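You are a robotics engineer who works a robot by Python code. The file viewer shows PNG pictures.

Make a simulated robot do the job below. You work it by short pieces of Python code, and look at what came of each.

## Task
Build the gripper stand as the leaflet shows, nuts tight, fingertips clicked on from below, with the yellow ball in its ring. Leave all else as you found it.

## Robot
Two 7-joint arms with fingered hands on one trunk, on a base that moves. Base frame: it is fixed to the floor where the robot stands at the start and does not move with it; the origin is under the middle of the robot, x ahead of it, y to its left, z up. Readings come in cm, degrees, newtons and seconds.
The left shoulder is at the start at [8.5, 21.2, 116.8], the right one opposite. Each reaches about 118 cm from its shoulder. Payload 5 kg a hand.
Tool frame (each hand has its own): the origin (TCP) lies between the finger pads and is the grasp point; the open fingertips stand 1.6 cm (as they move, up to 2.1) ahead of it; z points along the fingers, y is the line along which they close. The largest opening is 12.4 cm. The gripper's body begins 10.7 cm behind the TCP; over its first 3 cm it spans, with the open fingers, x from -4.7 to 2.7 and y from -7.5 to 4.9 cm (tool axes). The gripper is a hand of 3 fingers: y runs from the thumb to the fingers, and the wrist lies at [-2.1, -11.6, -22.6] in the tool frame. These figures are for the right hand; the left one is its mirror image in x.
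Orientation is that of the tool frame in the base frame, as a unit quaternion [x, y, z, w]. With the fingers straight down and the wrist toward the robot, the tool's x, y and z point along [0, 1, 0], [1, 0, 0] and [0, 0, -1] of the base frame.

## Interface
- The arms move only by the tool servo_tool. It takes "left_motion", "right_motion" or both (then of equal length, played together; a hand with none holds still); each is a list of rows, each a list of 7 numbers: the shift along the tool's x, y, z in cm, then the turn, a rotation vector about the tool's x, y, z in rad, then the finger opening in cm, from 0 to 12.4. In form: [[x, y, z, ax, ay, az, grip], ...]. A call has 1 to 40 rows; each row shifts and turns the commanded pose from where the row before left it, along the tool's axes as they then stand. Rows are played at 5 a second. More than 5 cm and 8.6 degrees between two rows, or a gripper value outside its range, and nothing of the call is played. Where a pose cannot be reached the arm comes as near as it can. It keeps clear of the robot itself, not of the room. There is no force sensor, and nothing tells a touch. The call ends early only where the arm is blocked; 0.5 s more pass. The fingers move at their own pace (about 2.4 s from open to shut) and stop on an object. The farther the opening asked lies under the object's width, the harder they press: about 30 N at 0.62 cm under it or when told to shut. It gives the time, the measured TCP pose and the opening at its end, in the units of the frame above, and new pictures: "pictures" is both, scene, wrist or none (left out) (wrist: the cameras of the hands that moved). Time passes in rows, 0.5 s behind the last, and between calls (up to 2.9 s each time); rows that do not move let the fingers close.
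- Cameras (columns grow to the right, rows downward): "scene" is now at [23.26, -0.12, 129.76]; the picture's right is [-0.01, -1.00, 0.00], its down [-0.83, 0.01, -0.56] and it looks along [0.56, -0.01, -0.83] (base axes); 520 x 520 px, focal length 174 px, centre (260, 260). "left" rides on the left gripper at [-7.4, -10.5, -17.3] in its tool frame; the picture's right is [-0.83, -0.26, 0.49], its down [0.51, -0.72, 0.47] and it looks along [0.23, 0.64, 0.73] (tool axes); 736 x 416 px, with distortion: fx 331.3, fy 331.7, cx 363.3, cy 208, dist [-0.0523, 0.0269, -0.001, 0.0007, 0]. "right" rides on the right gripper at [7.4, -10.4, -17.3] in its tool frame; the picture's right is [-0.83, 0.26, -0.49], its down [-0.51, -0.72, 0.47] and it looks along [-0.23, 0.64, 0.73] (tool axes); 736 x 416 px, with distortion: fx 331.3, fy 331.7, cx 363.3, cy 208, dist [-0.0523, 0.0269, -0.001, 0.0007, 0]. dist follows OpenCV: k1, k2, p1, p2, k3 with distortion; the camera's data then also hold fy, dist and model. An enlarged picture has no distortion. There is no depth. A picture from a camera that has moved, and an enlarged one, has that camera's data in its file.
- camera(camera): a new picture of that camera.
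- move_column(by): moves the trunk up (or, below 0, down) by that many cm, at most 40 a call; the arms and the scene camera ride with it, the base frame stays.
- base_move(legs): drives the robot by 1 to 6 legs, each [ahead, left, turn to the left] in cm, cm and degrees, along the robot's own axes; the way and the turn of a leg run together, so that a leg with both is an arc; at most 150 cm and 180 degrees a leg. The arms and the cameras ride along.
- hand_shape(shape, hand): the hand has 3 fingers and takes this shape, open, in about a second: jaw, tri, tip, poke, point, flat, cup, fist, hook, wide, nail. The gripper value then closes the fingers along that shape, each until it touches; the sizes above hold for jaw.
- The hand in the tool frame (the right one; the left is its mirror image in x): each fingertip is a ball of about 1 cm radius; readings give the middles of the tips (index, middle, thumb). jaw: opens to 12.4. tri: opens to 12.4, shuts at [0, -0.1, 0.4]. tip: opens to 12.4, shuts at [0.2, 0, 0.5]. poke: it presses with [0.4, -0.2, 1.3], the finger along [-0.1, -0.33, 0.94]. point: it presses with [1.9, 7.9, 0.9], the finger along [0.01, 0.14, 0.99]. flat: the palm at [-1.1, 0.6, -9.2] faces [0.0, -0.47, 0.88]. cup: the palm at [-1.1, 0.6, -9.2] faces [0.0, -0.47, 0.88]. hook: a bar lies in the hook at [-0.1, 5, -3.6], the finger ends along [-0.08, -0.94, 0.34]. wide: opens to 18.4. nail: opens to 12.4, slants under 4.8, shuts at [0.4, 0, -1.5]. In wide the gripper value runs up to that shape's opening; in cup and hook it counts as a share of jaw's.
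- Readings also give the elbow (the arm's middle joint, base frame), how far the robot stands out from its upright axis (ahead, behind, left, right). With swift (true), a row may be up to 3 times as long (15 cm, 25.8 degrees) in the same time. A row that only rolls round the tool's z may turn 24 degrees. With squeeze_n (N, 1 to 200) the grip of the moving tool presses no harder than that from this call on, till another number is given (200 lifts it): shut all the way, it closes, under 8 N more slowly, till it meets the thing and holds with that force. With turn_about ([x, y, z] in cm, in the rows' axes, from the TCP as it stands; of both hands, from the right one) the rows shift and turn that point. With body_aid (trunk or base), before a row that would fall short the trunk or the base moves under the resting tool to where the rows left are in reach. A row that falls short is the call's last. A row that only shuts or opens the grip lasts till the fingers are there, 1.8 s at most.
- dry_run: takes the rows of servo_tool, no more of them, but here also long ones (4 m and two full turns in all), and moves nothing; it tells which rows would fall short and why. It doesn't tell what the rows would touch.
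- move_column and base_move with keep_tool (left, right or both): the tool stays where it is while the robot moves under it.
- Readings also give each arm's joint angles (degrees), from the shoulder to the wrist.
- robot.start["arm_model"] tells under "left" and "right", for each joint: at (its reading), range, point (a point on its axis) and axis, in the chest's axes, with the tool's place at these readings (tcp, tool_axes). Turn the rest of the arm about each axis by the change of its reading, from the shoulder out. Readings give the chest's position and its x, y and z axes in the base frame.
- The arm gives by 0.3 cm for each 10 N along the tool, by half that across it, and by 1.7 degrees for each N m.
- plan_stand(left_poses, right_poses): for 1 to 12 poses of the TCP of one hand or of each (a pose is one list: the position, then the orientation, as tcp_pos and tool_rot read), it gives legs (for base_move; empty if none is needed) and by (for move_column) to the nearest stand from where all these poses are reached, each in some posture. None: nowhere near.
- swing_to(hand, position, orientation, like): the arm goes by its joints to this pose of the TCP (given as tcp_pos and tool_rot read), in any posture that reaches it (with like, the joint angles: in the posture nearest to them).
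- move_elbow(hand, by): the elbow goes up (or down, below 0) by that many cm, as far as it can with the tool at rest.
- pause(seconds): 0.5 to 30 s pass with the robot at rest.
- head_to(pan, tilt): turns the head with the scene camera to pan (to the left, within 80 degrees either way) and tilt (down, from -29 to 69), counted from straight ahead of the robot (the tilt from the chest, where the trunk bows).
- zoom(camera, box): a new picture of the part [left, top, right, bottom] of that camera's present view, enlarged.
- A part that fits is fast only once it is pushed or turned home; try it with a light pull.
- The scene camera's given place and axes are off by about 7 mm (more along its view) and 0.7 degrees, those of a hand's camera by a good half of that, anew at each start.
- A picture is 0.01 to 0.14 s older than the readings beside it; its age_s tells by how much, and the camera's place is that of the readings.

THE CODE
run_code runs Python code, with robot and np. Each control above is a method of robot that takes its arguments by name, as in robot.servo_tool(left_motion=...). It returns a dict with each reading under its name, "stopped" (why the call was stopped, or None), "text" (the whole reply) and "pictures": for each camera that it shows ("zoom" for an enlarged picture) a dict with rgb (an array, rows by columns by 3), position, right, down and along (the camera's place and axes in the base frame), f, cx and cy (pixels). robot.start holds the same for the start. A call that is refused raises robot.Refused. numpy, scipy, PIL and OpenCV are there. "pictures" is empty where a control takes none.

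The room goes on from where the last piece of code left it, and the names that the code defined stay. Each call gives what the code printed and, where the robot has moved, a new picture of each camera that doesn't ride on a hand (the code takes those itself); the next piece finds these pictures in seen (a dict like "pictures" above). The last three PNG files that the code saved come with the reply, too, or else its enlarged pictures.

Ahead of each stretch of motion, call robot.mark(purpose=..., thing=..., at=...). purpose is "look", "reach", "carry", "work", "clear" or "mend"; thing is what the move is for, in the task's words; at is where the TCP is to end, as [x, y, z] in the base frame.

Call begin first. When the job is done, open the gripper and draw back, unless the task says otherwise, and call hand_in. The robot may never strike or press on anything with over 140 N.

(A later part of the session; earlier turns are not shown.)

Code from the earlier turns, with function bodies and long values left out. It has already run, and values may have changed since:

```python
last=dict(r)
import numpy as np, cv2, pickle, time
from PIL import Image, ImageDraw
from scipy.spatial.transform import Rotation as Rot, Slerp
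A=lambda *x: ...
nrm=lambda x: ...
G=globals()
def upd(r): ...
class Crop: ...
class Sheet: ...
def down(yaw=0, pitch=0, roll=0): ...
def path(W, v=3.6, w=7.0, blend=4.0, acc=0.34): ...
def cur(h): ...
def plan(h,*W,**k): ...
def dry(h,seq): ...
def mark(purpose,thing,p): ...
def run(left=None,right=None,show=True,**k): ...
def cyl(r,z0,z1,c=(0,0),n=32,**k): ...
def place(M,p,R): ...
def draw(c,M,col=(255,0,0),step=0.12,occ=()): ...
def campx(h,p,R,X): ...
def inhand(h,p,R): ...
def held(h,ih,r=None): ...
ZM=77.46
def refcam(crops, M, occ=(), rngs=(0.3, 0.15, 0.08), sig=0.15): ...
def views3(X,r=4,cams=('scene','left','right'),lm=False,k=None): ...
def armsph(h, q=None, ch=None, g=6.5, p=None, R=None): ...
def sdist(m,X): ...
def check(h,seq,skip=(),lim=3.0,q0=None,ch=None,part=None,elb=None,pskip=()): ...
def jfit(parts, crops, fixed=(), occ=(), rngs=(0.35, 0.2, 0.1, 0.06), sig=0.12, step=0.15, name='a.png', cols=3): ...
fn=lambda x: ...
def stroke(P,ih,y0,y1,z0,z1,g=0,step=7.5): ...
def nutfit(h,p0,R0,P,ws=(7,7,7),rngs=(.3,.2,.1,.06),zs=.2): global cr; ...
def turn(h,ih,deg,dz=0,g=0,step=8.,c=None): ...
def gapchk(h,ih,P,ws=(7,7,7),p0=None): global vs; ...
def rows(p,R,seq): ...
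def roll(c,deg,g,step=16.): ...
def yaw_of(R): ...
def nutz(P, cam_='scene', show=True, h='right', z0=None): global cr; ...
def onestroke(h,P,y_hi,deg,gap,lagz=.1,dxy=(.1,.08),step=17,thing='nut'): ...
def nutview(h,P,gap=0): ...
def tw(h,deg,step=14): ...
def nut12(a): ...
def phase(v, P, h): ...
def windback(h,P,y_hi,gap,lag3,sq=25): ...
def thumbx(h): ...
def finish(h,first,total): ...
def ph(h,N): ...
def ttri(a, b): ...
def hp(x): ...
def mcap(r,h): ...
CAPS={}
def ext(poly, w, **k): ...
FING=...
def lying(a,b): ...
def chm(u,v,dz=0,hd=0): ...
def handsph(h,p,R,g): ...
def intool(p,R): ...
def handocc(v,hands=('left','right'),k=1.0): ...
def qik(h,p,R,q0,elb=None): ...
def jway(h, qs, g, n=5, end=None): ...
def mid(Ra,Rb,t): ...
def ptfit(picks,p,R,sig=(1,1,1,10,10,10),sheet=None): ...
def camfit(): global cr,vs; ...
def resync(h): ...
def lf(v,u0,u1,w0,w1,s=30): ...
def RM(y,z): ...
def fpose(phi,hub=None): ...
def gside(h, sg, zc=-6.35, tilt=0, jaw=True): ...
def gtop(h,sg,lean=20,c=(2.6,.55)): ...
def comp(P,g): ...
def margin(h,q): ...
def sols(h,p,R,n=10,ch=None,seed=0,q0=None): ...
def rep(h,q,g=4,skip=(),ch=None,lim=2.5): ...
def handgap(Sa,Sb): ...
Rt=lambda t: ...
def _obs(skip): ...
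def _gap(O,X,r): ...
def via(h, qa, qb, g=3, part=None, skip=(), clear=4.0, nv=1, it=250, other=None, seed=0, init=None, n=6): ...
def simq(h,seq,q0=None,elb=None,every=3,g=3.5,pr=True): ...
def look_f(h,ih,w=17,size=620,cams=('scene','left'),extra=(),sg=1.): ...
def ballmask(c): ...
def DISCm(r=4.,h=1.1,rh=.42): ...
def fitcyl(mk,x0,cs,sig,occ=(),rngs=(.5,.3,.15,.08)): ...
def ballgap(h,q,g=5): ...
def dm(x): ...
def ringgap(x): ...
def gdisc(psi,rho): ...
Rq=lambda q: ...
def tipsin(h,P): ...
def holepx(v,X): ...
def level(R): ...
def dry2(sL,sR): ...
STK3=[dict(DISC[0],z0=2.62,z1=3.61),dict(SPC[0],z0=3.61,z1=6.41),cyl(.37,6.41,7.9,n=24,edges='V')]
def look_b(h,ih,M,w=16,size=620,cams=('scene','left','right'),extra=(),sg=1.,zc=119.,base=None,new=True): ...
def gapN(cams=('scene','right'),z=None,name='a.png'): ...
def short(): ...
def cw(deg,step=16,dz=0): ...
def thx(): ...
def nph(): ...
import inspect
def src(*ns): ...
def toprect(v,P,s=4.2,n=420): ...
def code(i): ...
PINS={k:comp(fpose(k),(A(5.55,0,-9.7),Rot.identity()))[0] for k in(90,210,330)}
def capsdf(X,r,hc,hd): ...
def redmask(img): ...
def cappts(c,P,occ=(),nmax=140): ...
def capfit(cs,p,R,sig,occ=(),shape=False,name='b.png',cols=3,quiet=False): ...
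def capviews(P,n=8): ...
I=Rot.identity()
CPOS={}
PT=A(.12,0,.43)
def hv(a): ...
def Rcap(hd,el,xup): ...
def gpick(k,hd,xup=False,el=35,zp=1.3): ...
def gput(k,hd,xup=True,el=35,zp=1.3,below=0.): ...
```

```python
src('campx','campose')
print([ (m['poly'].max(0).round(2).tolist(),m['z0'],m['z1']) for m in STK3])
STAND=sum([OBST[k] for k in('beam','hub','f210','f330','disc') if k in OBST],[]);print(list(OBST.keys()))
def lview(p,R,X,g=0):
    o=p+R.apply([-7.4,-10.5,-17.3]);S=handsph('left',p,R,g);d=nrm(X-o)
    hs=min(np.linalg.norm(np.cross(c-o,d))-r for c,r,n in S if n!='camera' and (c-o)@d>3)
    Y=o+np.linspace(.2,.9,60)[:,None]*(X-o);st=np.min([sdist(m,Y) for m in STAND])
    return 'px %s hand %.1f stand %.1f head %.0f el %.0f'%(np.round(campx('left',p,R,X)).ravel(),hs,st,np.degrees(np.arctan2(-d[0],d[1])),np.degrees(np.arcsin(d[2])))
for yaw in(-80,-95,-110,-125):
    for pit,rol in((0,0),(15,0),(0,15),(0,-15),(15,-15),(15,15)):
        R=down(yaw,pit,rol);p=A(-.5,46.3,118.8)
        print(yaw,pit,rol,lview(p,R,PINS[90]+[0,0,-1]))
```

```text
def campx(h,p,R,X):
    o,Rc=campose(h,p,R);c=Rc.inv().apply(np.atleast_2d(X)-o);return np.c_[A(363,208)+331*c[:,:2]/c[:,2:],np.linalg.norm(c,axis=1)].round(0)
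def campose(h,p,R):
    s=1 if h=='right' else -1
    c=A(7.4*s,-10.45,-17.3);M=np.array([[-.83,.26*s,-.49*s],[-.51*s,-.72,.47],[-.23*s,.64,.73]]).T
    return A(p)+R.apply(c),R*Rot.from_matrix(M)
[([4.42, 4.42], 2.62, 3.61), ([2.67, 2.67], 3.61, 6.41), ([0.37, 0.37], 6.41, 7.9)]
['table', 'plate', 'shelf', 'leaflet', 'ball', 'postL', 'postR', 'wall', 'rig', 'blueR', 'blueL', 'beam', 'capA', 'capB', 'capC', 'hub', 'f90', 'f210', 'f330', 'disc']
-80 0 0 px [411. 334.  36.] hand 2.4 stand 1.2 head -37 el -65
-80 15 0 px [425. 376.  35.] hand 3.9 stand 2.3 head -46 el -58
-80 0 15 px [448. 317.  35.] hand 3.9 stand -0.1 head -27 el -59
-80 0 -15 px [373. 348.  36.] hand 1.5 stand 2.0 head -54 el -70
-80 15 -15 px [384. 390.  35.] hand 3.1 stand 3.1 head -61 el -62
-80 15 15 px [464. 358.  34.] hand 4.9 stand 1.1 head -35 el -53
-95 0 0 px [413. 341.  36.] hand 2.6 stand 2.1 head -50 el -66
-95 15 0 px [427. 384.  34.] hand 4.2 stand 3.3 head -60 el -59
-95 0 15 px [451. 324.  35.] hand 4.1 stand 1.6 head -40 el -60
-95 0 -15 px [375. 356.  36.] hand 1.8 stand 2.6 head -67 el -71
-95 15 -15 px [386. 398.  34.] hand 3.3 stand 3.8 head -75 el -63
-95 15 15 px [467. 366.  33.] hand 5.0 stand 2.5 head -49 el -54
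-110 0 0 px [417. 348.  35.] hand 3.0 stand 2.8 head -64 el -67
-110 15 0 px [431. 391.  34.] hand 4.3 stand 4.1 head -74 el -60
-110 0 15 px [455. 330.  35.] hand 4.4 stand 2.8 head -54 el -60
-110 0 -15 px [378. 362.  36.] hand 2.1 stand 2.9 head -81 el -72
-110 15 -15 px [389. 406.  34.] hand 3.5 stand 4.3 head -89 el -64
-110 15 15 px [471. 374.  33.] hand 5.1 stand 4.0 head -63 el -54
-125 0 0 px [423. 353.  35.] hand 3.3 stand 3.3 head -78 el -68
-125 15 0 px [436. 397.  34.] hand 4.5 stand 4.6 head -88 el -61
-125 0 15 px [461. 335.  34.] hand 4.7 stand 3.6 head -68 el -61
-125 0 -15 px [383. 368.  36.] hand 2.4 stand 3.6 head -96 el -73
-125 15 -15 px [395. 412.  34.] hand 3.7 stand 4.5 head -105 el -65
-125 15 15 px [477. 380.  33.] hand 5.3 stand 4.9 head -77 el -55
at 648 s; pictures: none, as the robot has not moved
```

```python
TIPL=A([-.8,1,.5],[1.6,1,.5],[0,-1.1,.4])
for nm,Q in(('nut',A(-.5,39.8,121.07)),('fing',A(-.5,45.9,115.4))):
  for yaw,pit,rol in((-110,8,22),(-125,8,22),(-125,0,30),(-140,0,30),(-110,0,30),(-125,-10,30)):
    R=down(yaw,pit,rol);t=R.apply(TIPL);i=t[:,2].argmin();p=Q+[0,0,2.1]-t[i]
    q=qik('left',p,R,last['left_joint angles'])
    print(nm,yaw,pit,rol,'low',i,(t-t[i]).round(1).tolist(),lview(p,R,PINS[90]+[0,0,-1]),rep('left',q,0,lim=3))
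print(OBST['rig'][0]['poly'],OBST['rig'][0]['z1'],OBST['wall'][0]['poly'])
```

```text
nut -110 8 22 low 0 [[0.0, 0.0, 0.0], [0.6, 2.1, 0.9], [-1.8, 1.4, 0.1]] px [475. 386.  40.] hand 5.3 stand 2.2 head -45 el -53 J [95, 56, -61, 118, 114, -65, -56] m 25 elb [-52.  17. 128.] | beam 1.3(tip), disc 2.8(tip)
nut -125 8 22 low 0 [[0.0, 0.0, 0.0], [1.2, 1.9, 0.9], [-1.3, 1.8, 0.1]] px [493. 405.  39.] hand 5.7 stand 3.4 head -57 el -56 J [90, 50, -53, 112, 120, -77, -69] m 32 elb [-49.  20. 125.] | beam 1.3(tip), disc 2.8(tip)
nut -125 0 30 low 0 [[0.0, 0.0, 0.0], [1.2, 1.7, 1.2], [-1.4, 1.7, 0.5]] px [511. 363.  39.] hand 5.9 stand 2.8 head -51 el -54 J [96, 54, -61, 118, 115, -70, -72] m 25 elb [-51.  18. 129.] | beam 1.3(tip), disc 2.8(tip)
nut -140 0 30 low 0 [[0.0, 0.0, 0.0], [1.6, 1.3, 1.2], [-0.9, 2.0, 0.5]] px [534. 376.  38.] hand 6.1 stand 3.8 head -62 el -57 J [93, 49, -56, 112, 122, -81, -86] m 31 elb [-48.  20. 126.] | beam 1.3(tip), disc 2.8(tip)
nut -110 0 30 low 0 [[0.0, 0.0, 0.0], [0.7, 2.0, 1.2], [-1.8, 1.3, 0.5]] px [492. 347.  40.] hand 5.5 stand 1.5 head -40 el -52 J [104, 58, -70, 124, 107, -60, -55] m 19 elb [-53.  16. 132.] | beam 1.3(tip), disc 2.8(tip)
nut -125 -10 30 low 0 [[0.0, 0.0, 0.0], [1.4, 1.6, 1.2], [-1.3, 1.7, 0.8]] px [496. 330.  41.] hand 5.6 stand 2.3 head -45 el -56 J [106, 54, -70, 121, 110, -70, -69] m 23 elb [-51.  19. 133.] | beam 1.3(tip), disc 2.8(tip)
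fing -110 8 22 low 0 [[0.0, 0.0, 0.0], [0.6, 2.1, 0.9], [-1.8, 1.4, 0.1]] px [474. 331.  33.] hand 5.1 stand 3.3 head -58 el -53 J [91, 52, -62, 110, 111, -65, -63] m 33 elb [-50.  19. 125.] | disc 0.8(tip), f90 1.0(tip), hub 1.8(tip), beam 2.3(finger)
fing -125 8 22 low 0 [[0.0, 0.0, 0.0], [1.2, 1.9, 0.9], [-1.3, 1.8, 0.1]] px [481. 337.  33.] hand 5.2 stand 4.7 head -72 el -54 J [87, 47, -56, 103, 117, -78, -77] m 37 elb [-47.  21. 123.] | disc 0.8(tip), f90 1.0(tip), hub 1.8(tip), beam 2.4(finger)
fing -125 0 30 low 0 [[0.0, 0.0, 0.0], [1.2, 1.7, 1.2], [-1.4, 1.7, 0.5]] px [491. 306.  33.] hand 5.5 stand 4.1 head -64 el -53 J [92, 51, -62, 110, 112, -69, -80] m 33 elb [-49.  19. 126.] | disc 0.8(finger), f90 1.0(tip), beam 1.3(finger), hub 1.8(tip)
fing -140 0 30 low 0 [[0.0, 0.0, 0.0], [1.6, 1.3, 1.2], [-0.9, 2.0, 0.5]] px [499. 309.  32.] hand 5.7 stand 5.1 head -79 el -54 J [90, 46, -59, 104, 118, -81, -94] m 34 elb [-46.  22. 124.] | disc 0.8(tip), f90 1.0(tip), beam 1.7(finger), hub 1.8(tip)
fing -110 0 30 low 0 [[0.0, 0.0, 0.0], [0.7, 2.0, 1.2], [-1.8, 1.3, 0.5]] px [484. 301.  33.] hand 5.3 stand 2.5 head -51 el -52 J [99, 55, -71, 116, 104, -58, -62] m 27 elb [-51.  18. 129.] | disc 0.8(tip), f90 1.0(tip), beam 1.4(finger), hub 1.8(tip)
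fing -125 -10 30 low 0 [[0.0, 0.0, 0.0], [1.4, 1.6, 1.2], [-1.3, 1.7, 0.8]] px [478. 282.  34.] hand 5.2 stand 3.5 head -58 el -56 J [101, 51, -72, 113, 106, -68, -77] m 30 elb [-49.  20. 130.] | disc 0.6(finger), beam 0.8(finger), f90 1.0(tip), hub 1.8(tip)
[[ 68.  69.]
 [128.  69.]
 [128.  91.]
 [ 68.  91.]] 100 [[-150.    92.5]
 [ 150.    92.5]
 [ 150.    97.5]
 [-150.    97.5]]
at 648 s; pictures: none, as the robot has not moved
```

```python
EL=32
def prepick(k,hd,back=4.,up=1.6):
    p,R=gpick(k,hd,el=EL);return p-hv(hd)*back+[0,0,up],R
HD={'C':14,'B':22,'A':30}
pp,Rp=prepick('C',HD['C'])
q0=A(last['right_joint angles'])
qb=qik('right',pp,Rp,A(55,40,-55,90,-80,30,60),elb=(55,8,102));print(rep('right',qb,3,lim=5))
qs=via('right',q0,qb,g=4,clear=5,nv=1,it=300)
W=jway('right',qs,3.,n=5,end=(pp,Rp))
W=[(p,R,max(3.,12.4-9.4*(i+1)/4)) for i,(p,R,g) in enumerate(W)]
sR=plan('right',*W,blend=5)
simq('right',sR,every=2);r=dry('right',sR)
RLh=down(-125,0,30);tL=RLh.apply(TIPL[0]);pLh=A(-.5,39.8,121.07+2.3)-tL
sL=plan('left',(pLh,RLh,0.6));check('left',sL);r=dry('left',sL)
```

```text
J [42, 44, -45, 95, -89, 28, 62] m 48 elb [ 60.   5. 101.] | ball 1.5(fore), postR 2.5(palm), capC 2.6(tip), table 2.8(thumb), plate 3.3(finger)
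via [[58.0, 62.0, -45.0, 124.0, 47.0, -27.0, -11.0]] cost 141 gap 1.5 len 56 turn 113 [[23.0, 53.0, 113.0]]
0 [ 32.  49. 119.] J [54, 57, -19, 107, 112, -63, -41] m 37 elb [ 68.   6. 113.] | 
2 [ 31.  51. 116.] J [54, 57, -23, 111, 98, -56, -35] m 33 elb [ 68.   6. 113.] | 
4 [ 28.  54. 113.] J [53, 56, -27, 116, 77, -47, -27] m 27 elb [ 67.   6. 112.] | 
6 [ 25.  54. 113.] J [48, 54, -27, 122, 59, -39, -24] m 21 elb [ 66.   5. 109.] | 
8 [ 23.  57. 113.] J [44, 50, -27, 121, 49, -28, -28] m 23 elb [ 64.   4. 105.] | 
10 [ 23.  60. 111.] J [45, 50, -34, 114, 48, -10, -40] m 30 elb [ 64.   5. 105.] | 
12 [ 21.  61. 104.] J [59, 56, -60, 107, 50, 7, -46] m 36 elb [ 66.   8. 112.] | 
14 [20. 60. 97.] J [69, 57, -77, 103, 43, 11, -42] m 40 elb [ 66.  11. 115.] | blueR 4.7(palm)
16 [20. 58. 90.] J [75, 55, -89, 100, 37, 10, -38] m 44 elb [ 66.  13. 117.] | postR 3.8(palm), blueR 4.3(palm), ball 4.6(fore)
18 [21. 57. 84.] J [79, 53, -98, 97, 32, 8, -35] m 47 elb [ 65.  15. 118.] | postR 2.9(palm), ball 3.2(fore), capC 3.5(tip), table 5.0(camera)
20 [21. 57. 81.] J [81, 52, -103, 95, 30, 7, -33] m 44 elb [ 64.  16. 118.] | ball 2.4(fore), postR 2.5(palm), capC 2.7(tip), table 2.8(thumb), plate 3.3(finger)
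right 21 rows: every row is in reach
right fingertips at the last pose, as now bent (base frame): [[46.8, 35.0, 79.5], [47.2, 36.2, 81.5], [53.5, 32.8, 80.3]]
left 7 rows ikerr 0.0 end J [103.  56. -69. 118. 119. -66. -74.] elb [-52.  17. 132.] | gaps: beam 1.5(tip@6)
left 7 rows: every row is in reach
left fingertips at the last pose, as now bent (base frame): [[23.3, 30.5, 123.3], [25.4, 31.2, 124.5], [21.6, 37.4, 123.8]]
at 648 s; pictures: scene
```

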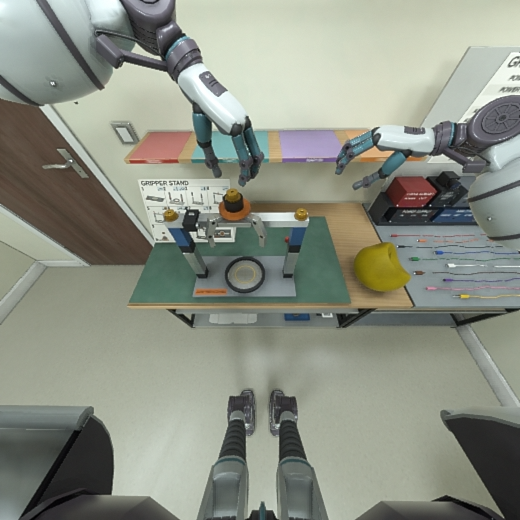

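```python
c=cur('right');print(np.degrees((c[1].inv()*Rp).magnitude()))
sR=path([(c[0],c[1],12.4),(A(24.5,57.5,104),mid(c[1],Rp,.75),4.),(pp+[.8,.5,8],Rp,3.),(pp,Rp,3.,.7)],blend=8)
q1=simq('right',sR,every=2)
```

```text
65.06804133446857
0 [ 32.  49. 119.] J [54, 56, -18, 106, 113, -64, -44] m 37 elb [ 68.   6. 113.] | 
2 [ 30.  51. 116.] J [53, 53, -19, 107, 106, -64, -53] m 37 elb [ 66.   7. 111.] | 
4 [ 28.  53. 111.] J [51, 50, -21, 107, 98, -61, -65] m 36 elb [ 64.   8. 108.] | 
6 [ 26.  56. 106.] J [49, 46, -24, 107, 91, -57, -77] m 37 elb [ 62.   8. 106.] | 
8 [24. 57. 99.] J [45, 44, -27, 106, 84, -51, -90] m 38 elb [ 60.   7. 103.] | 
10 [23. 57. 93.] J [40, 41, -29, 104, 81, -45, -102] m 40 elb [ 59.   4. 100.] | blueR 3.9(palm), postR 4.0(palm)
12 [22. 57. 86.] J [37, 39, -30, 100, 81, -40, -111] m 43 elb [57.  3. 98.] | postR 3.0(palm), ball 3.4(fore), blueR 4.9(palm)
14 [21. 57. 82.] J [35, 38, -32, 96, 83, -38, -117] m 47 elb [56.  2. 97.] | ball 2.3(fore), postR 2.6(palm), capC 2.8(tip), table 3.8(thumb), plate 4.3(finger)
15 [21. 57. 81.] J [35, 37, -32, 95, 84, -37, -119] m 48 elb [56.  2. 96.] | ball 2.1(fore), postR 2.5(palm), capC 2.7(tip), table 2.8(thumb), plate 3.3(finger)
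at 648 s; pictures: none, as the robot has not moved
```

```python
CAPM=[cyl(1.03,0,2.0,edges='sil'),cyl(.7,2.0,2.8,edges='')]
pk,Rk=gpick('C',HD['C'],el=EL);ihC=(Rk.inv().apply(A(*CPOS['C'][:2],ZM)-pk),Rk.inv())
qlift=qik('right',pk+[1.5,0,6],Rk,q1)
pu,Ru=gput(90,55,el=EL,below=2.2)
print(rep('right',qlift,2,lim=4))
for q in sols('right',pu,Ru,12): print(rep('right',q,2,lim=4))
pu2=pu+A(4,-16,-1.)
for q in sols('right',pu2,Ru,12): print('  ',rep('right',q,2,lim=4))
```

```text
J [41, 37, -33, 94, 85, -40, -116] m 50 elb [56.  6. 98.] | ball 1.7(fore), capC 3.6(tip)
J [13, -7, -19, 100, 3, 17, 99] m 15 elb [ 21. -13.  85.] | f90 1.8(tip)
J [66, 29, -97, 100, -74, -78, -133] m 37 elb [ 48.  20. 103.] | f90 1.8(tip), plate 2.8(wrist)
J [42, 25, -66, 100, 89, 55, 43] m 43 elb [46.  7. 93.] | f90 1.8(tip), plate 2.7(wrist)
J [10, -19, -8, 100, 136, -22, -43] m 3 elb [ 12. -15.  88.] | f90 1.8(tip), plate 3.1(wrist)
   J [-7, -2, -20, 116, -1, 22, 101] m 20 elb [ 25. -29.  88.] | f330 3.2(tip)
   J [47, 37, -90, 116, -89, -78, -142] m 28 elb [54.  7. 98.] | f330 3.2(tip)
   J [30, 35, -71, 116, 83, 63, 39] m 28 elb [53. -2. 93.] | f330 3.2(tip)
   J [-11, -17, -10, 116, 137, -28, -43] m 6 elb [ 14. -31.  91.] | f330 3.2(tip)
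at 648 s; pictures: none, as the robot has not moved
```

```python
G['SHAPE']={'right':'tip','left':'jaw'}
qL=qik('left',pLh,RLh,last['left_joint angles']);SLh=armsph('left',qL,g=.6)
oC=OBST.pop('capC')
def trial(W,q0,p0,R0,part,every=3,blend=8):
    s=path([(p0,R0,0)]+W,blend=blend);simq('right',s,q0=q0,every=every,g=2);check('right',s,q0=q0,part=part,lim=5);return s
ax=hv(34.5)
def fl(t,sg): return Rot.from_rotvec(ax*np.pi*t*sg)*Rk
print(np.degrees((fl(1,1).inv()*Ru).magnitude()))
for sg in(1,-1):
    print('--- sign',sg)
    W=[(pk+[1,0,5],Rk,0),(A(31,54,96),fl(.15,sg),0),(A(32,38,101),fl(.5,sg),0),(A(18,26,100),fl(.85,sg),0),(A(1,34,99),Ru,0),(pu,Ru,0)]
    trial(W,q1,pk,Rk,(CAPM,ihC))
OBST['capC']=oC
```

```text
1.2137265041635774e-14
--- sign 1
0 [20. 61. 80.] J [39, 34, -33, 89, 85, -39, -122] m 50 elb [53.  5. 96.] | ball 1.2(fore), table 2.2(thumb), plate 4.7(palm)
3 [24. 58. 88.] J [38, 39, -27, 95, 94, -44, -115] m 48 elb [57.  4. 98.] | ball 1.1(fore)
6 [30. 54. 95.] J [32, 42, -14, 98, 110, -54, -109] m 45 elb [60. -0. 99.] | ball 0.7(camera)
9 [31. 49. 98.] J [24, 38, -1, 100, 118, -61, -98] m 44 elb [57. -5. 96.] | ball 0.7(wrist)
12 [32. 43. 99.] J [18, 29, 9, 102, 123, -67, -84] m 41 elb [52. -9. 91.] | ball -2.0(wrist)
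15 [ 31.  38. 101.] J [12, 18, 18, 106, 124, -69, -69] m 38 elb [ 44. -13.  88.] | ball -2.1(wrist)
18 [ 27.  34. 101.] J [6, 6, 21, 111, 124, -67, -55] m 29 elb [ 35. -18.  86.] | ball 4.2(wrist)
21 [ 23.  30. 100.] J [-2, -3, 18, 115, 126, -61, -46] m 19 elb [ 27. -25.  86.] | 
24 [ 17.  28. 100.] J [-10, -9, 9, 119, 130, -50, -41] m 13 elb [ 21. -31.  89.] | 
27 [ 7. 31. 99.] J [-11, -14, -4, 116, 134, -37, -43] m 8 elb [ 16. -31.  90.] | f330 3.8(tip), postR 4.9(mid)
30 [  1.  39. 100.] J [-3, -18, -10, 108, 138, -27, -46] m 4 elb [ 13. -25.  89.] | postR 4.9(palm)
33 [ -0.  48. 102.] J [8, -19, -8, 101, 137, -23, -44] m 3 elb [ 12. -16.  88.] | f90 1.6(tip), plate 3.4(wrist), table 5.0(wrist)
34 [ -0.  49. 102.] J [10, -19, -8, 100, 136, -22, -43] m 3 elb [ 12. -15.  88.] | f90 1.8(tip), plate 3.1(wrist)
right 35 rows ikerr 0.0 end J [ 10. -19.  -8. 100. 136. -22. -43.] elb [ 12. -15.  88.] | gaps: ball -2.8(wrist@13), table* 1.0(PART@0), f90* 1.2(PART@34), f90 1.6(tip@33), table 2.2(thumb@0), plate 3.1(wrist@34), f330 3.8(tip@27), f330* 4.3(PART@27), postR 4.8(palm@31)
--- sign -1
0 [20. 61. 80.] J [39, 34, -33, 89, 85, -39, -122] m 50 elb [53.  5. 96.] | ball 1.2(fore), table 2.2(thumb), plate 4.7(palm)
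3 [24. 58. 88.] J [39, 43, -33, 101, 76, -39, -111] m 42 elb [ 59.   4. 100.] | ball 3.8(fore), postR 4.6(palm)
6 [30. 54. 95.] J [36, 54, -32, 116, 57, -39, -102] m 27 elb [ 66.  -0. 105.] | blueR 4.5(palm), postR 4.7(palm), ball 4.9(camera)
9 [31. 49. 98.] J [28, 57, -30, 128, 30, -43, -96] m 15 elb [ 68.  -5. 107.] | blueR 4.8(palm)
12 [32. 43. 99.] J [19, 58, -30, 136, 4, -49, -96] m 7 elb [ 68.  -9. 106.] | 
15 [ 31.  38. 101.] J [10, 57, -32, 140, -23, -53, -100] m 3 elb [ 67. -13. 105.] | 
18 [ 27.  34. 101.] J [7, 51, -40, 139, -49, -56, -107] m 4 elb [ 64. -16. 101.] | 
21 [ 23.  30. 100.] J [5, 47, -48, 134, -73, -58, -113] m 9 elb [ 61. -18.  98.] | 
24 [ 17.  28. 100.] J [7, 42, -53, 128, -92, -59, -121] m 16 elb [ 58. -17.  96.] | 
27 [ 7. 31. 99.] J [14, 32, -56, 118, -102, -54, -132] m 25 elb [ 51. -13.  91.] | f330 4.3(tip)
30 [  1.  39. 100.] J [23, 24, -54, 108, -105, -47, -137] m 35 elb [45. -6. 88.] | table 4.4(wrist), postR 4.9(palm)
33 [ -0.  48. 102.] J [29, 19, -50, 101, -103, -42, -135] m 36 elb [41. -1. 88.] | f90 1.6(tip), plate 2.9(wrist), table 4.1(wrist)
34 [ -0.  49. 102.] J [30, 19, -50, 100, -103, -41, -135] m 37 elb [41. -0. 88.] | f90 1.8(tip), plate 2.8(wrist), table 4.3(wrist)
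right 35 rows ikerr 0.0 end J [  30.   19.  -50.  100. -103.  -41. -135.] elb [41. -0. 88.] | gaps: table* 1.0(PART@0), ball 1.2(fore@0), f90* 1.2(PART@34), f90 1.6(tip@33), table 2.2(thumb@0), plate 2.8(wrist@34), f330* 4.2(PART@27), f330 4.2(tip@28), postR 4.3(palm@4), blueR 4.4(palm@5)
at 648 s; pictures: none, as the robot has not moved
```

```python
mark('reach','red fingertip cap',pp)
upd(robot.hand_shape(shape='tip',hand='right'));GRIP['right']=12.4;G['SHAPE']={}
c=cur('right')
sR=path([(c[0],c[1],12.4),(A(24.5,57.5,104),mid(c[1],Rp,.75),3.),(pp+[.8,.5,8],Rp,3.),(pp,Rp,3.,.7)],blend=8)
check('right',sR,lim=4);check('left',sL)
assert dry2(sL,sR)
run(left=sL,right=sR);print(last['right_fingertips'],last['left_fingertips'],rep('right',A(last['right_joint angles']),3,lim=5))
PC=A(*CPOS['C'][:2],ZM)
V=views3([PC+[0,0,1.4]],4,cams=('scene','right'))
cs=[Crop(v,PC+[0,0,1.4],9,(700,700),gamma=.8) for v in V]
p,R=capfit([Crop(V[1],PC+[0,0,1.4],6,(700,700))],PC,I,(.15,.15,.2,.001,.001,.001),occ=handocc(V[0],('right',),1.1),shape=True,name='b.png')
sh=Sheet(cs,2,'a.png');Image.fromarray(V[1].p['rgb']).save('c.png')
```

```text
right 16 rows ikerr 0.0 end J [  35.   37.  -32.   95.   84.  -37. -119.] elb [56.  2. 96.] | gaps: ball 2.1(fore@15), postR 2.5(palm@15), capC 2.6(tip@15), table 2.8(thumb@15), plate 3.3(finger@15), blueR 3.8(palm@11)
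left 7 rows ikerr 0.0 end J [103.  56. -69. 118. 119. -66. -74.] elb [-52.  17. 132.] | gaps: beam 1.5(tip@6)
every row is in reach
left fingertips at the last pose, as now bent (base frame): [[23.3, 30.5, 123.3], [25.4, 31.2, 124.5], [21.6, 37.4, 123.8]]
right fingertips at the last pose, as now bent (base frame): [[43.6, 36.6, 80.3], [49.0, 29.8, 84.6], [56.9, 31.3, 80.4]]
stopped: None | t 654.3 base [-3.9, -17.94, 54.6] trunk [-51.1, 5.2]
  left [ -0.99  40.9  124.19] y [0.822, -0.57, -0.0] z [0.284, 0.41, -0.867] w 0.58 jaw elb [-53.  16. 138.] J [119, 58, -87, 118, 126, -58, -79]
  right [21.33 56.63 80.58] y [-0.971, -0.238, -0.006] z [-0.199, 0.824, -0.53] w 2.91 tip elb [56.  2. 97.] J [36, 39, -34, 96, 84, -36, -118]
   err left (array([ 0.08,  0.16, -0.01]), array([-0.07,  0.06,  0.24]))
   err right (array([ 0.1 , -0.  , -0.11]), array([ 0.07, -0.33, -0.23]))
[[0.31, 2.39, 0.55], [-1.34, -0.41, -5.62], [0.05, -2.53, 0.38]] [[-0.81, 1.38, 0.44], [1.52, 1.33, 0.43], [0.03, -1.39, 0.38]] J [36, 39, -34, 96, 84, -36, -118] m 48 elb [57.  2. 97.] | ball 1.9(fore), postR 2.4(palm), capC 2.6(tip), table 2.6(finger), plate 3.1(finger)
  cap base [20.4  60.94 77.23] axis [-0.0, -0.0, 1.0] moved [ 0.21  0.14 -0.23] sd [0.09 0.11 0.04 0.   0.   0.  ] ['r358 101/103'] shape [1.04 1.77 1.12]
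at 654 s; pictures: scene, b.png, a.png, c.png
```

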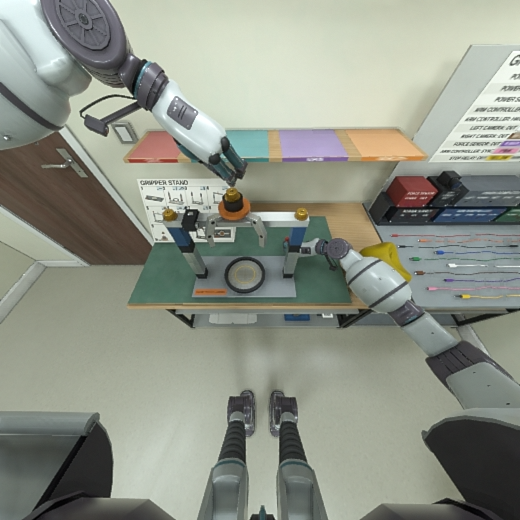

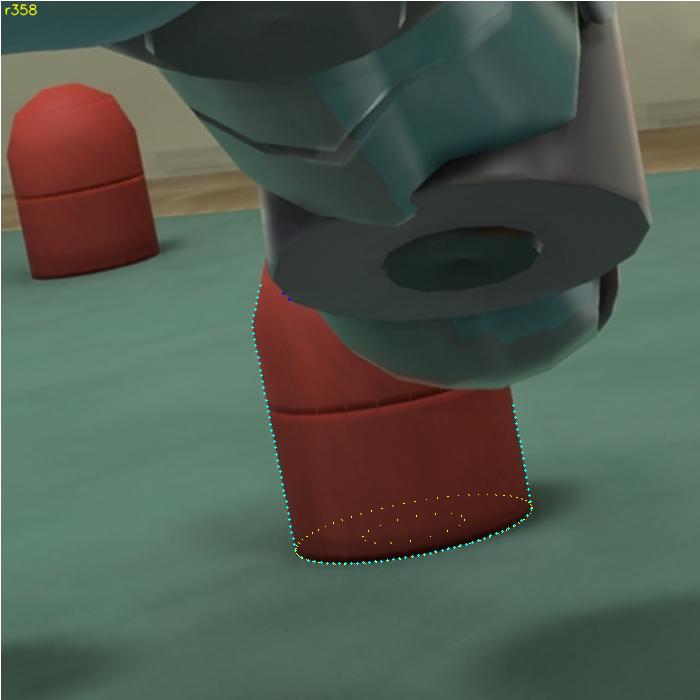

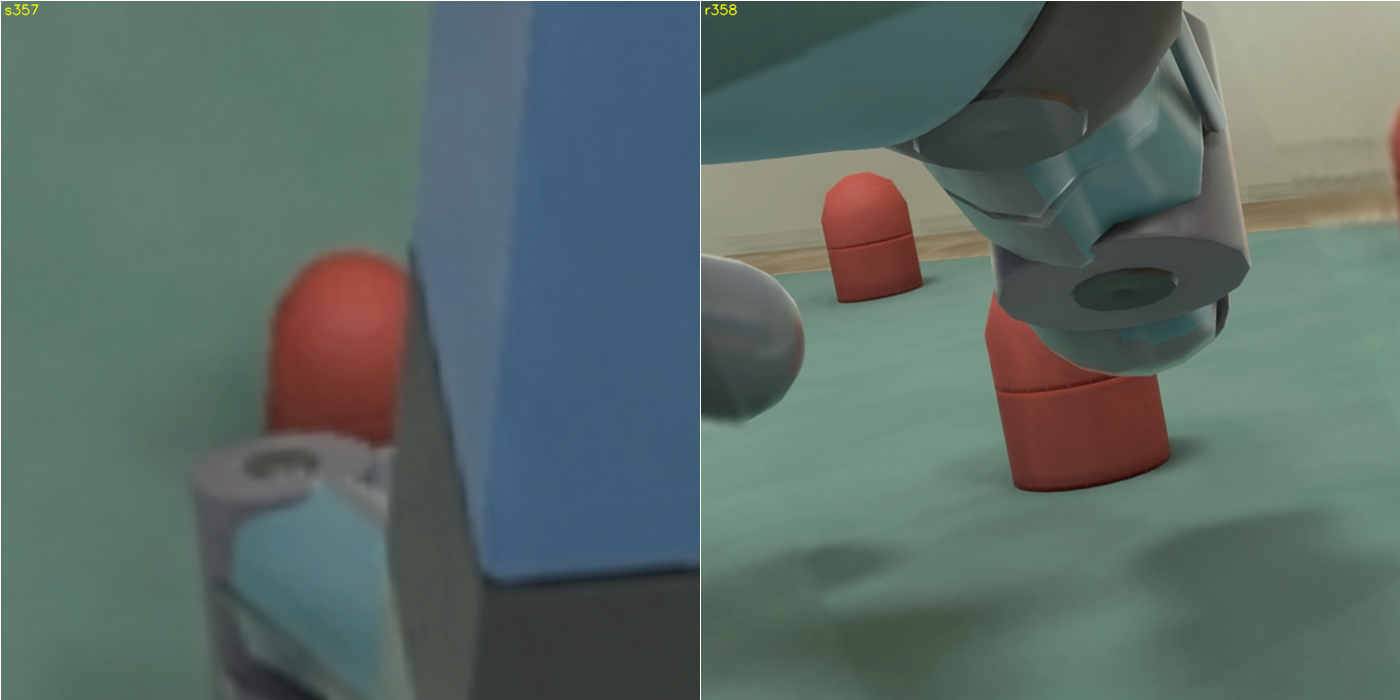

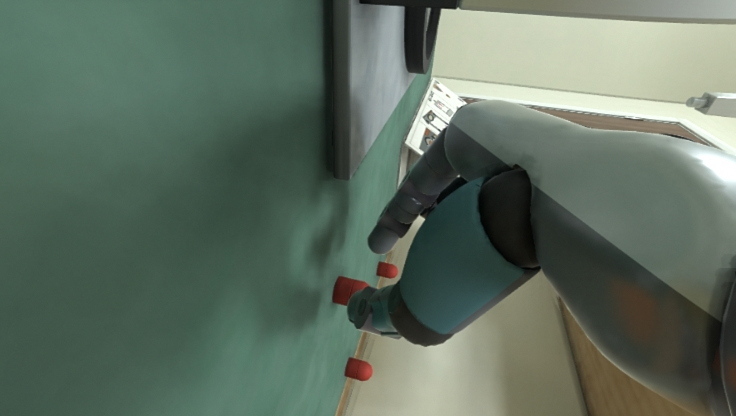

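```python
v=V[1];PA=A(*CPOS['A'][:2],ZM-.15);PB=A(*CPOS['B'][:2],ZM-.15)
v.look([PA+[0,0,1.4],PB+[0,0,1.4]],2.2,6)
cs=[Crop(v,P+[0,0,1.4],5,(500,500)) for P in(PA,PB)]
o=v.pose()[0];print('cam',o)
for c,P in zip(cs,(PA,PB)):
    p,R=capfit([c],P,I,(.15,.15,.3,.001,.001,.001),shape=True,name=None);d=nrm(P-o);e=p-P;print('   lateral',np.cross(d,[0,0,1])@e,'vert',e[2],'dist',np.linalg.norm(P-o))
c=Crop(v,PC+[0,0,1.4],5,(500,500));p,R=capfit([c],PC-[0,0,.15],I,(.15,.15,.3,.001,.001,.001),occ=handocc(V[0],('right',),1.1),name=None);d=nrm(PC-o);e=p-PC+[0,0,.15];print('   lateral',np.cross(d,[0,0,1])@e,'vert',e[2],'dist',np.linalg.norm(PC-o))
sh=Sheet(cs+[c],3,'a.png')
```

```text
cam [36.75 41.31 83.14]
  cap base [ 2.82 75.48 77.23] axis [-0.0, -0.0, 1.0] moved [ 0.19  0.18 -0.08] sd [0.11 0.11 0.02 0.   0.   0.  ] ['r358 142/142'] shape [1.04 1.79 1.13]
   lateral 0.26246192146669806 vert -0.0800349911042133 dist 48.513898567912115
  cap base [17.3  77.23 77.24] axis [0.0, 0.0, 1.0] moved [ 0.2   0.11 -0.07] sd [0.07 0.13 0.03 0.   0.   0.  ] ['r358 144/144'] shape [1.04 1.78 1.13]
   lateral 0.2291807228833571 vert -0.07024369940511122 dist 41.268816685407316
  cap base [20.41 60.93 77.23] axis [-0.0, -0.0, 1.0] moved [ 0.22  0.13 -0.08] sd [0.09 0.1  0.03 0.   0.   0.  ] ['r358 104/106']
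   lateral 0.24249058852353317 vert -0.08293299069568719 dist 26.20817217543187
at 654 s; pictures: a.png
```

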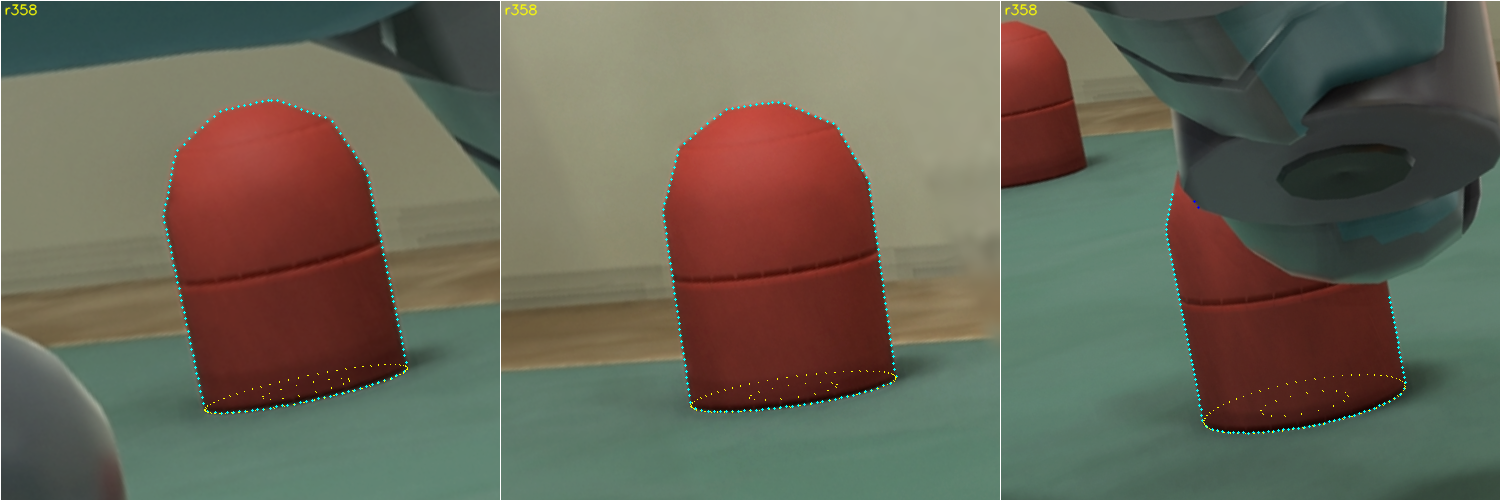

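```python
CAPR,CAPH,CAPD=1.04,1.79,1.13
PT=A(.16,-.06,.46)
Pc=A(20.36,60.9,77.28);ZPIN=1.35
tg=Pc+[0,0,ZPIN]-Rk.apply(PT)-A(.05,0,-.08)
mark('reach','red fingertip cap',tg)
s=plan('right',(tg-hv(HD['C'])*1.0+[0,0,.15],Rk,3.,.6),(tg,Rk,3.,.3),blend=1)
run(right=s)
def capnow(P,R=I,sig=(.15,.15,.2,.001,.001,.001),cams=('right',),name='a.png',w=6):
    G['V']=views3([P+R.apply([0,0,1.4])],3,cams=cams)
    cs=[Crop(v,P+R.apply([0,0,1.4]),w,(600,600)) for v in V]
    p,R=capfit(cs,P,R,sig,occ=handocc(V[0],('right',),1.05),name=name);print('  tips in cap',tipsin('right',(p,R))[::2]);return p,R
p,R=capnow(Pc)
```

```text
stopped: None | t 655.5 base [-3.9, -17.94, 54.6] trunk [-51.1, 5.2]
  right [20.49 60.65 79.1 ] y [-0.971, -0.241, -0.006] z [-0.201, 0.823, -0.531] w 2.93 tip elb [54.  5. 96.] J [40, 34, -35, 88, 86, -37, -122]
   err right (array([0.16, 0.06, 0.01]), array([ 0.01, -0.36, -0.05]))
  cap base [20.41 60.89 77.13] axis [0.0, -0.0, 1.0] moved [ 0.05 -0.01 -0.15] sd [0.09 0.08 0.03 0.   0.   0.  ] ['r359 73/114']
  tips in cap [array([-2.32, -0.53,  1.4 ]), array([2.46, 0.65, 1.74])]
at 656 s; pictures: scene, a.png
```

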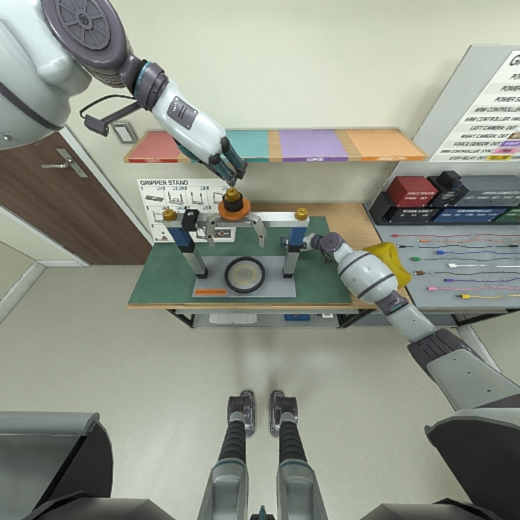

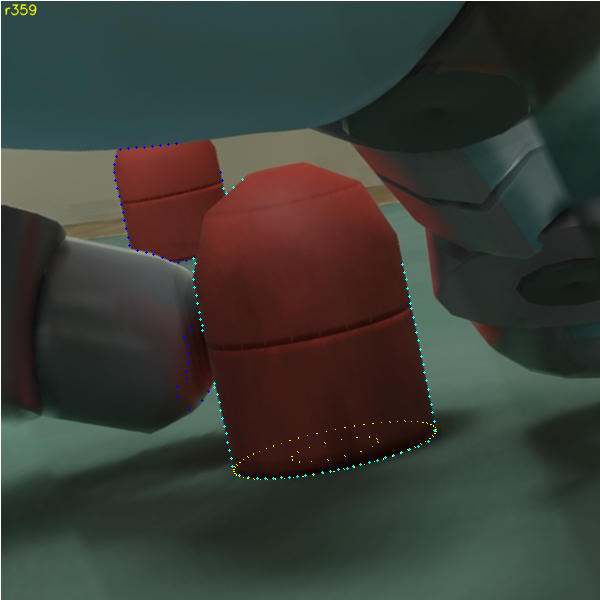

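```python
c=cur('right');tg=c[0]+[-.05,-.03,-.2]
s=[(tg,Rk,3.),(tg,Rk,2.4),(tg,Rk,0.),(tg,Rk,0.)]
run(right=s,squeeze_n=16);print(last['right_fingertips'])
p,R=capnow(p,sig=(.25,.25,.2,4,4,.001))
```

```text
stopped: None | t 657.2 base [-3.9, -17.94, 54.6] trunk [-51.1, 5.2]
  right [20.45 60.72 78.78] y [-0.971, -0.238, -0.006] z [-0.199, 0.824, -0.53] w 2.04 tip elb [54.  5. 96.] J [40, 34, -35, 88, 86, -37, -123]
   err right (array([ 0.17,  0.16, -0.11]), array([ 0.07, -0.33, -0.23]))
[[0.28, 1.85, 0.41], [-1.31, -0.37, -6.69], [0.03, -1.74, 0.31]]
  cap base [20.39 60.87 77.17] axis [-0.02, -0.007, 1.0] moved [-0.05 -0.04  0.04] sd [0.18 0.16 0.06 1.77 2.05 0.  ] ['r360 41/90']
  tips in cap [array([-1.76, -0.39,  1.18]), array([1.72, 0.52, 1.39])]
at 657 s; pictures: scene, a.png
```

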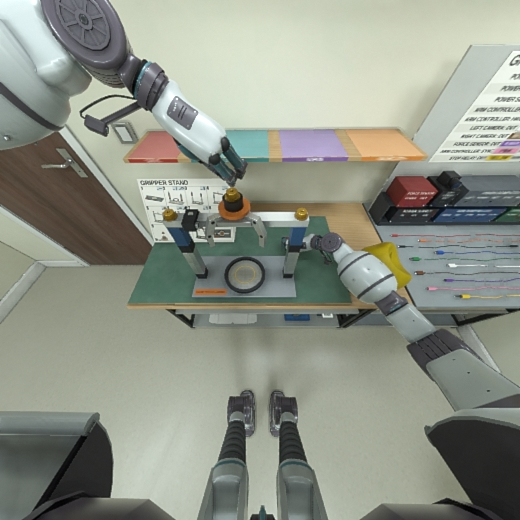

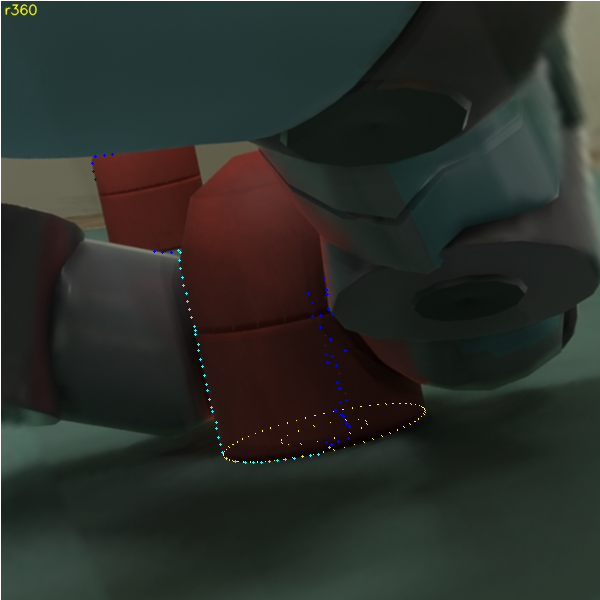

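```python
ihC=inhand('right',p,I);OBST.pop('capC',None)
def flipR(hp,hd,t,sg=-1,el=EL): return Rot.from_rotvec(hv((hp+hd)/2)*np.pi*t*sg)*Rcap(hp,-el,False)
def offer(k,hd,ih,gap,P=None):
    R=Rcap(hd,EL,True);a=(R*ih[1]).apply([0,0,1]);v_=np.cross(a,[0,0,-1]);R=Rot.from_rotvec(nrm(v_+1e-12)*np.arcsin(min(1,np.linalg.norm(v_))))*R
    return (PINS[k] if P is None else P)-[0,0,gap]-R.apply(ih[0]),R
pu,Ru=offer(90,55,ihC,.9);c=cur('right');f=lambda t:flipR(14,55,t)
W=[(c[0]+[.3,0,4],Rk,0),(A(27,59,89),f(.16),0),(A(31,53,95),f(.48),0),(A(30,39,99.5),f(.86),0),(A(20,29,100),Ru,0),(A(3,33,99.3),Ru,0),(pu+[.3,-4,-1.2],Ru,0),(pu,Ru,0,.5)]
s=plan('right',*W,blend=9);simq('right',s,every=3,g=2);check('right',s,part=(CAPM,ihC),lim=5);r=dry('right',s)
```

```text
0 [20. 61. 80.] J [40, 35, -35, 89, 86, -37, -121] m 50 elb [54.  5. 96.] | ball 1.0(fore), table 2.0(thumb), plate 4.5(palm)
3 [24. 60. 86.] J [42, 42, -37, 100, 70, -36, -111] m 44 elb [ 59.   5. 100.] | ball 3.4(fore)
6 [27. 58. 89.] J [40, 47, -38, 109, 46, -37, -103] m 35 elb [ 62.   3. 102.] | ball 4.1(camera), postR 4.3(palm)
9 [29. 56. 92.] J [36, 48, -38, 115, 21, -41, -101] m 28 elb [ 62.   0. 101.] | postR 3.4(palm), blueR 5.0(palm)
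12 [30. 54. 94.] J [32, 48, -39, 120, -1, -44, -101] m 24 elb [ 63.  -2. 101.] | postR 4.3(palm)
15 [31. 51. 96.] J [26, 49, -41, 122, -24, -46, -103] m 22 elb [ 63.  -5. 100.] | 
18 [31. 47. 97.] J [21, 50, -43, 122, -48, -48, -104] m 21 elb [ 63.  -8. 100.] | 
21 [30. 42. 98.] J [18, 52, -45, 121, -70, -51, -104] m 22 elb [ 64. -10. 101.] | 
24 [28. 37. 99.] J [15, 53, -48, 120, -89, -56, -109] m 23 elb [ 65. -12. 102.] | 
27 [ 20.  31. 100.] J [14, 50, -53, 121, -104, -58, -122] m 23 elb [ 63. -13.  99.] | blueR 4.4(tip), postR 5.0(tip)
30 [ 10.  31. 100.] J [16, 37, -55, 118, -107, -54, -132] m 26 elb [ 55. -12.  93.] | postR 4.2(mid), f330 4.4(tip), blueR 4.6(mid)
33 [  2.  38. 100.] J [22, 25, -54, 110, -106, -47, -136] m 33 elb [46. -8. 88.] | postR 4.4(palm)
36 [ -0.  46. 101.] J [28, 19, -50, 103, -104, -42, -135] m 36 elb [42. -2. 88.] | f90 2.1(tip), plate 2.6(wrist), table 3.6(wrist)
38 [ -0.  49. 102.] J [30, 18, -49, 100, -104, -40, -135] m 37 elb [40. -1. 88.] | f90 1.6(tip), plate 2.7(wrist), table 4.4(wrist)
right 39 rows ikerr 0.0 end J [  30.   18.  -49.  100. -104.  -40. -135.] elb [40. -1. 88.] | gaps: table* 0.8(PART@0), ball 1.0(fore@0), f90* 1.1(PART@38), f90 1.6(tip@37), table 2.0(thumb@0), plate 2.6(wrist@36), postR 3.4(palm@9), f330* 3.5(PART@31), f330 3.5(tip@31), blueR 4.2(tip@26)
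right 39 rows: every row is in reach
right fingertips at the last pose, as now bent (base frame): [[29.6, 40.8, 102.1], [29.3, 35.2, 96.9], [26.2, 39.7, 101.7]]
at 657 s; pictures: scene
```

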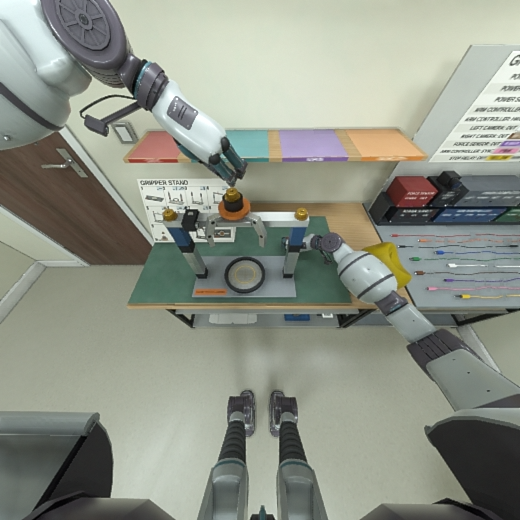

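```python
mark('carry','red fingertip cap',pu)
run(right=s);print(last['right_fingertips'],rep('right',A(last['right_joint angles']),2,lim=5))
def pinview(k,ih,cams,name='a.png',w=8,k_=None):
    pc,Rc=held('right',ih);X=PINS[k]+[0,0,-.3]
    G['V']=views3([X],4.2,cams=cams,k=k_);return [Crop(v,X+[0,0,.3],w,(640,640),gamma=.85) for v in V],pc,Rc
cs,pc,Rc=pinview(90,ihC,('left','right'))
for c_ in cs: draw(c_,place(FING,*fpose(90)),step=.2);draw(c_,place(CAPM[:1],pc,Rc),(0,255,255),step=.2)
sh=Sheet(cs,2,'a.png');print(pc,Rc.apply([0,0,1]))
Image.fromarray(np.concatenate([V[0].p['rgb'],V[1].p['rgb']],0)).save('c.png')
```

```text
stopped: None | t 665.5 base [-3.9, -17.94, 54.6] trunk [-51.1, 5.2]
  right [ -0.22  48.7  101.44] y [0.576, 0.817, 0.009] z [-0.695, 0.484, 0.531] w 2.08 tip elb [37. -4. 86.] J [25, 14, -42, 100, -113, -34, -130]
   err right (array([ 0.18, -0.25, -0.45]), array([ 0.17, -0.04, -0.17]))
[[0.28, 1.85, 0.41], [-1.26, -0.21, -7.21], [0.12, -1.69, 0.28]] J [25, 14, -42, 100, -113, -34, -130] m 36 elb [37. -4. 86.] | f90 1.9(tip), plate 2.6(wrist), table 4.0(wrist)
[ -0.34  48.8  103.05] [ 0.  0. -1.]
at 665 s; pictures: scene, a.png, c.png
```

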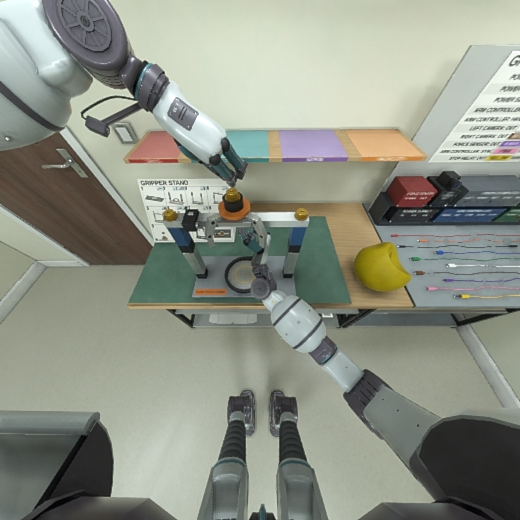

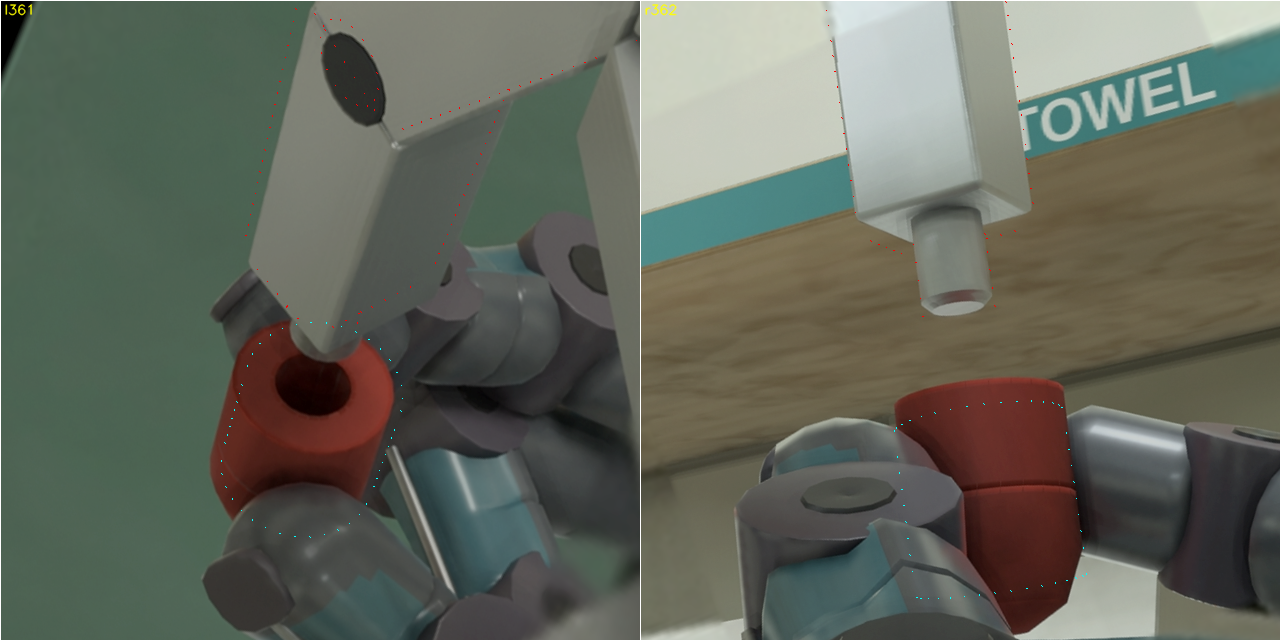

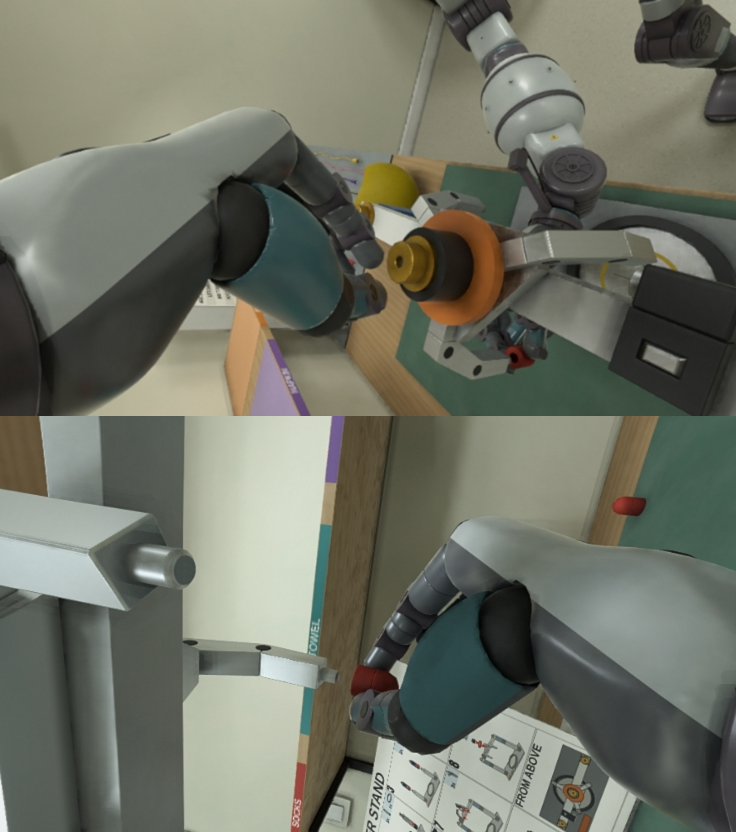

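```python
CAPE=[cyl(1.04,0,1.85,edges='bV'),cyl(.48,0,0,solid=False,edges='t',n=20),cyl(1.05,1.2,1.2,solid=False,edges='t')]
FE=FING[1:3]+[cyl(.45,-9.58,-8.52,c=(5.55,0),edges='bV',n=20),cyl(.32,-9.7,-9.6,c=(5.55,0),edges='b',n=16)]+FING[4:]
# frame at the pin's end
FE=place(FE,-A(5.55,0,-9.7),I)
FR={k:fpose(k)[1] for k in PINS}
def pinfit(k,cs,pc,Rc,sg=.6,rn=(.5,.3,.18,.1,.06),name='a.png',cs_=.25,tl=5):
    occ=handocc(cs[0].v,('right',),.98)
    refcam(cs,place(FE,PINS[k],FR[k]),occ+place(CAPE[:1],pc,Rc),rngs=(.5,.3,.15,.08),sig=.6)
    pcs=pc
    try: pcs,Rc=capfit(cs,pc,Rc,(sg,sg,sg,tl,tl,.001),occ=occ+place(FE[:3],PINS[k],FR[k]),name=None,quiet=True)
    except Exception as e: print('capfit',e)
    (pf,Rf),(p,R)=jfit([(FE,PINS[k],FR[k],(.15,.15,.1,.8,.8,1.)),(CAPE,pcs,Rc,(cs_,cs_,cs_,tl,tl,.001))],cs,occ=occ,sig=.2,rngs=rn[2:],step=.06,name=name)
    a=R.apply([0,0,-1]);d=pf-p;print('PIN-RIM',d.round(3),'cap axis',a.round(3).tolist(),'tilt %.1f'%np.degrees(np.arccos(a[2])),'finger axis',Rf.apply([0,0,1]).round(3).tolist(),'tips',tipsin('right',(p,R))[::2])
    return pf,Rf,p,R
pf,Rf,p,R=pinfit(90,cs,pc,Rc)
```

```text
cam l361 [-0.27 -0.22  0.01]
  cam r362 [-0.07  0.37 -0.  ]
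  part 0 [ -0.52  49.02 104.4 ] tilt/turn [-1.18  0.85 -0.28] moved [ 0.   -0.03  0.  ] axis [0.015, 0.02, 1.0]
  part 1 [ -0.42  49.08 103.24] tilt/turn [-0.33 -0.06 -0.  ] moved [-0.   -0.01 -0.01] axis [-0.018, -0.026, -1.0]
  cams [-0.01 -0.07 -0.01 -0.01]
PIN-RIM [-0.1  -0.06  1.16] cap axis [0.018, 0.026, 1.0] tilt 1.8 finger axis [0.015, 0.02, 1.0] tips [array([-1.6 , -0.58,  1.27]), array([1.83, 0.24, 1.62])]
at 665 s; pictures: a.png
```

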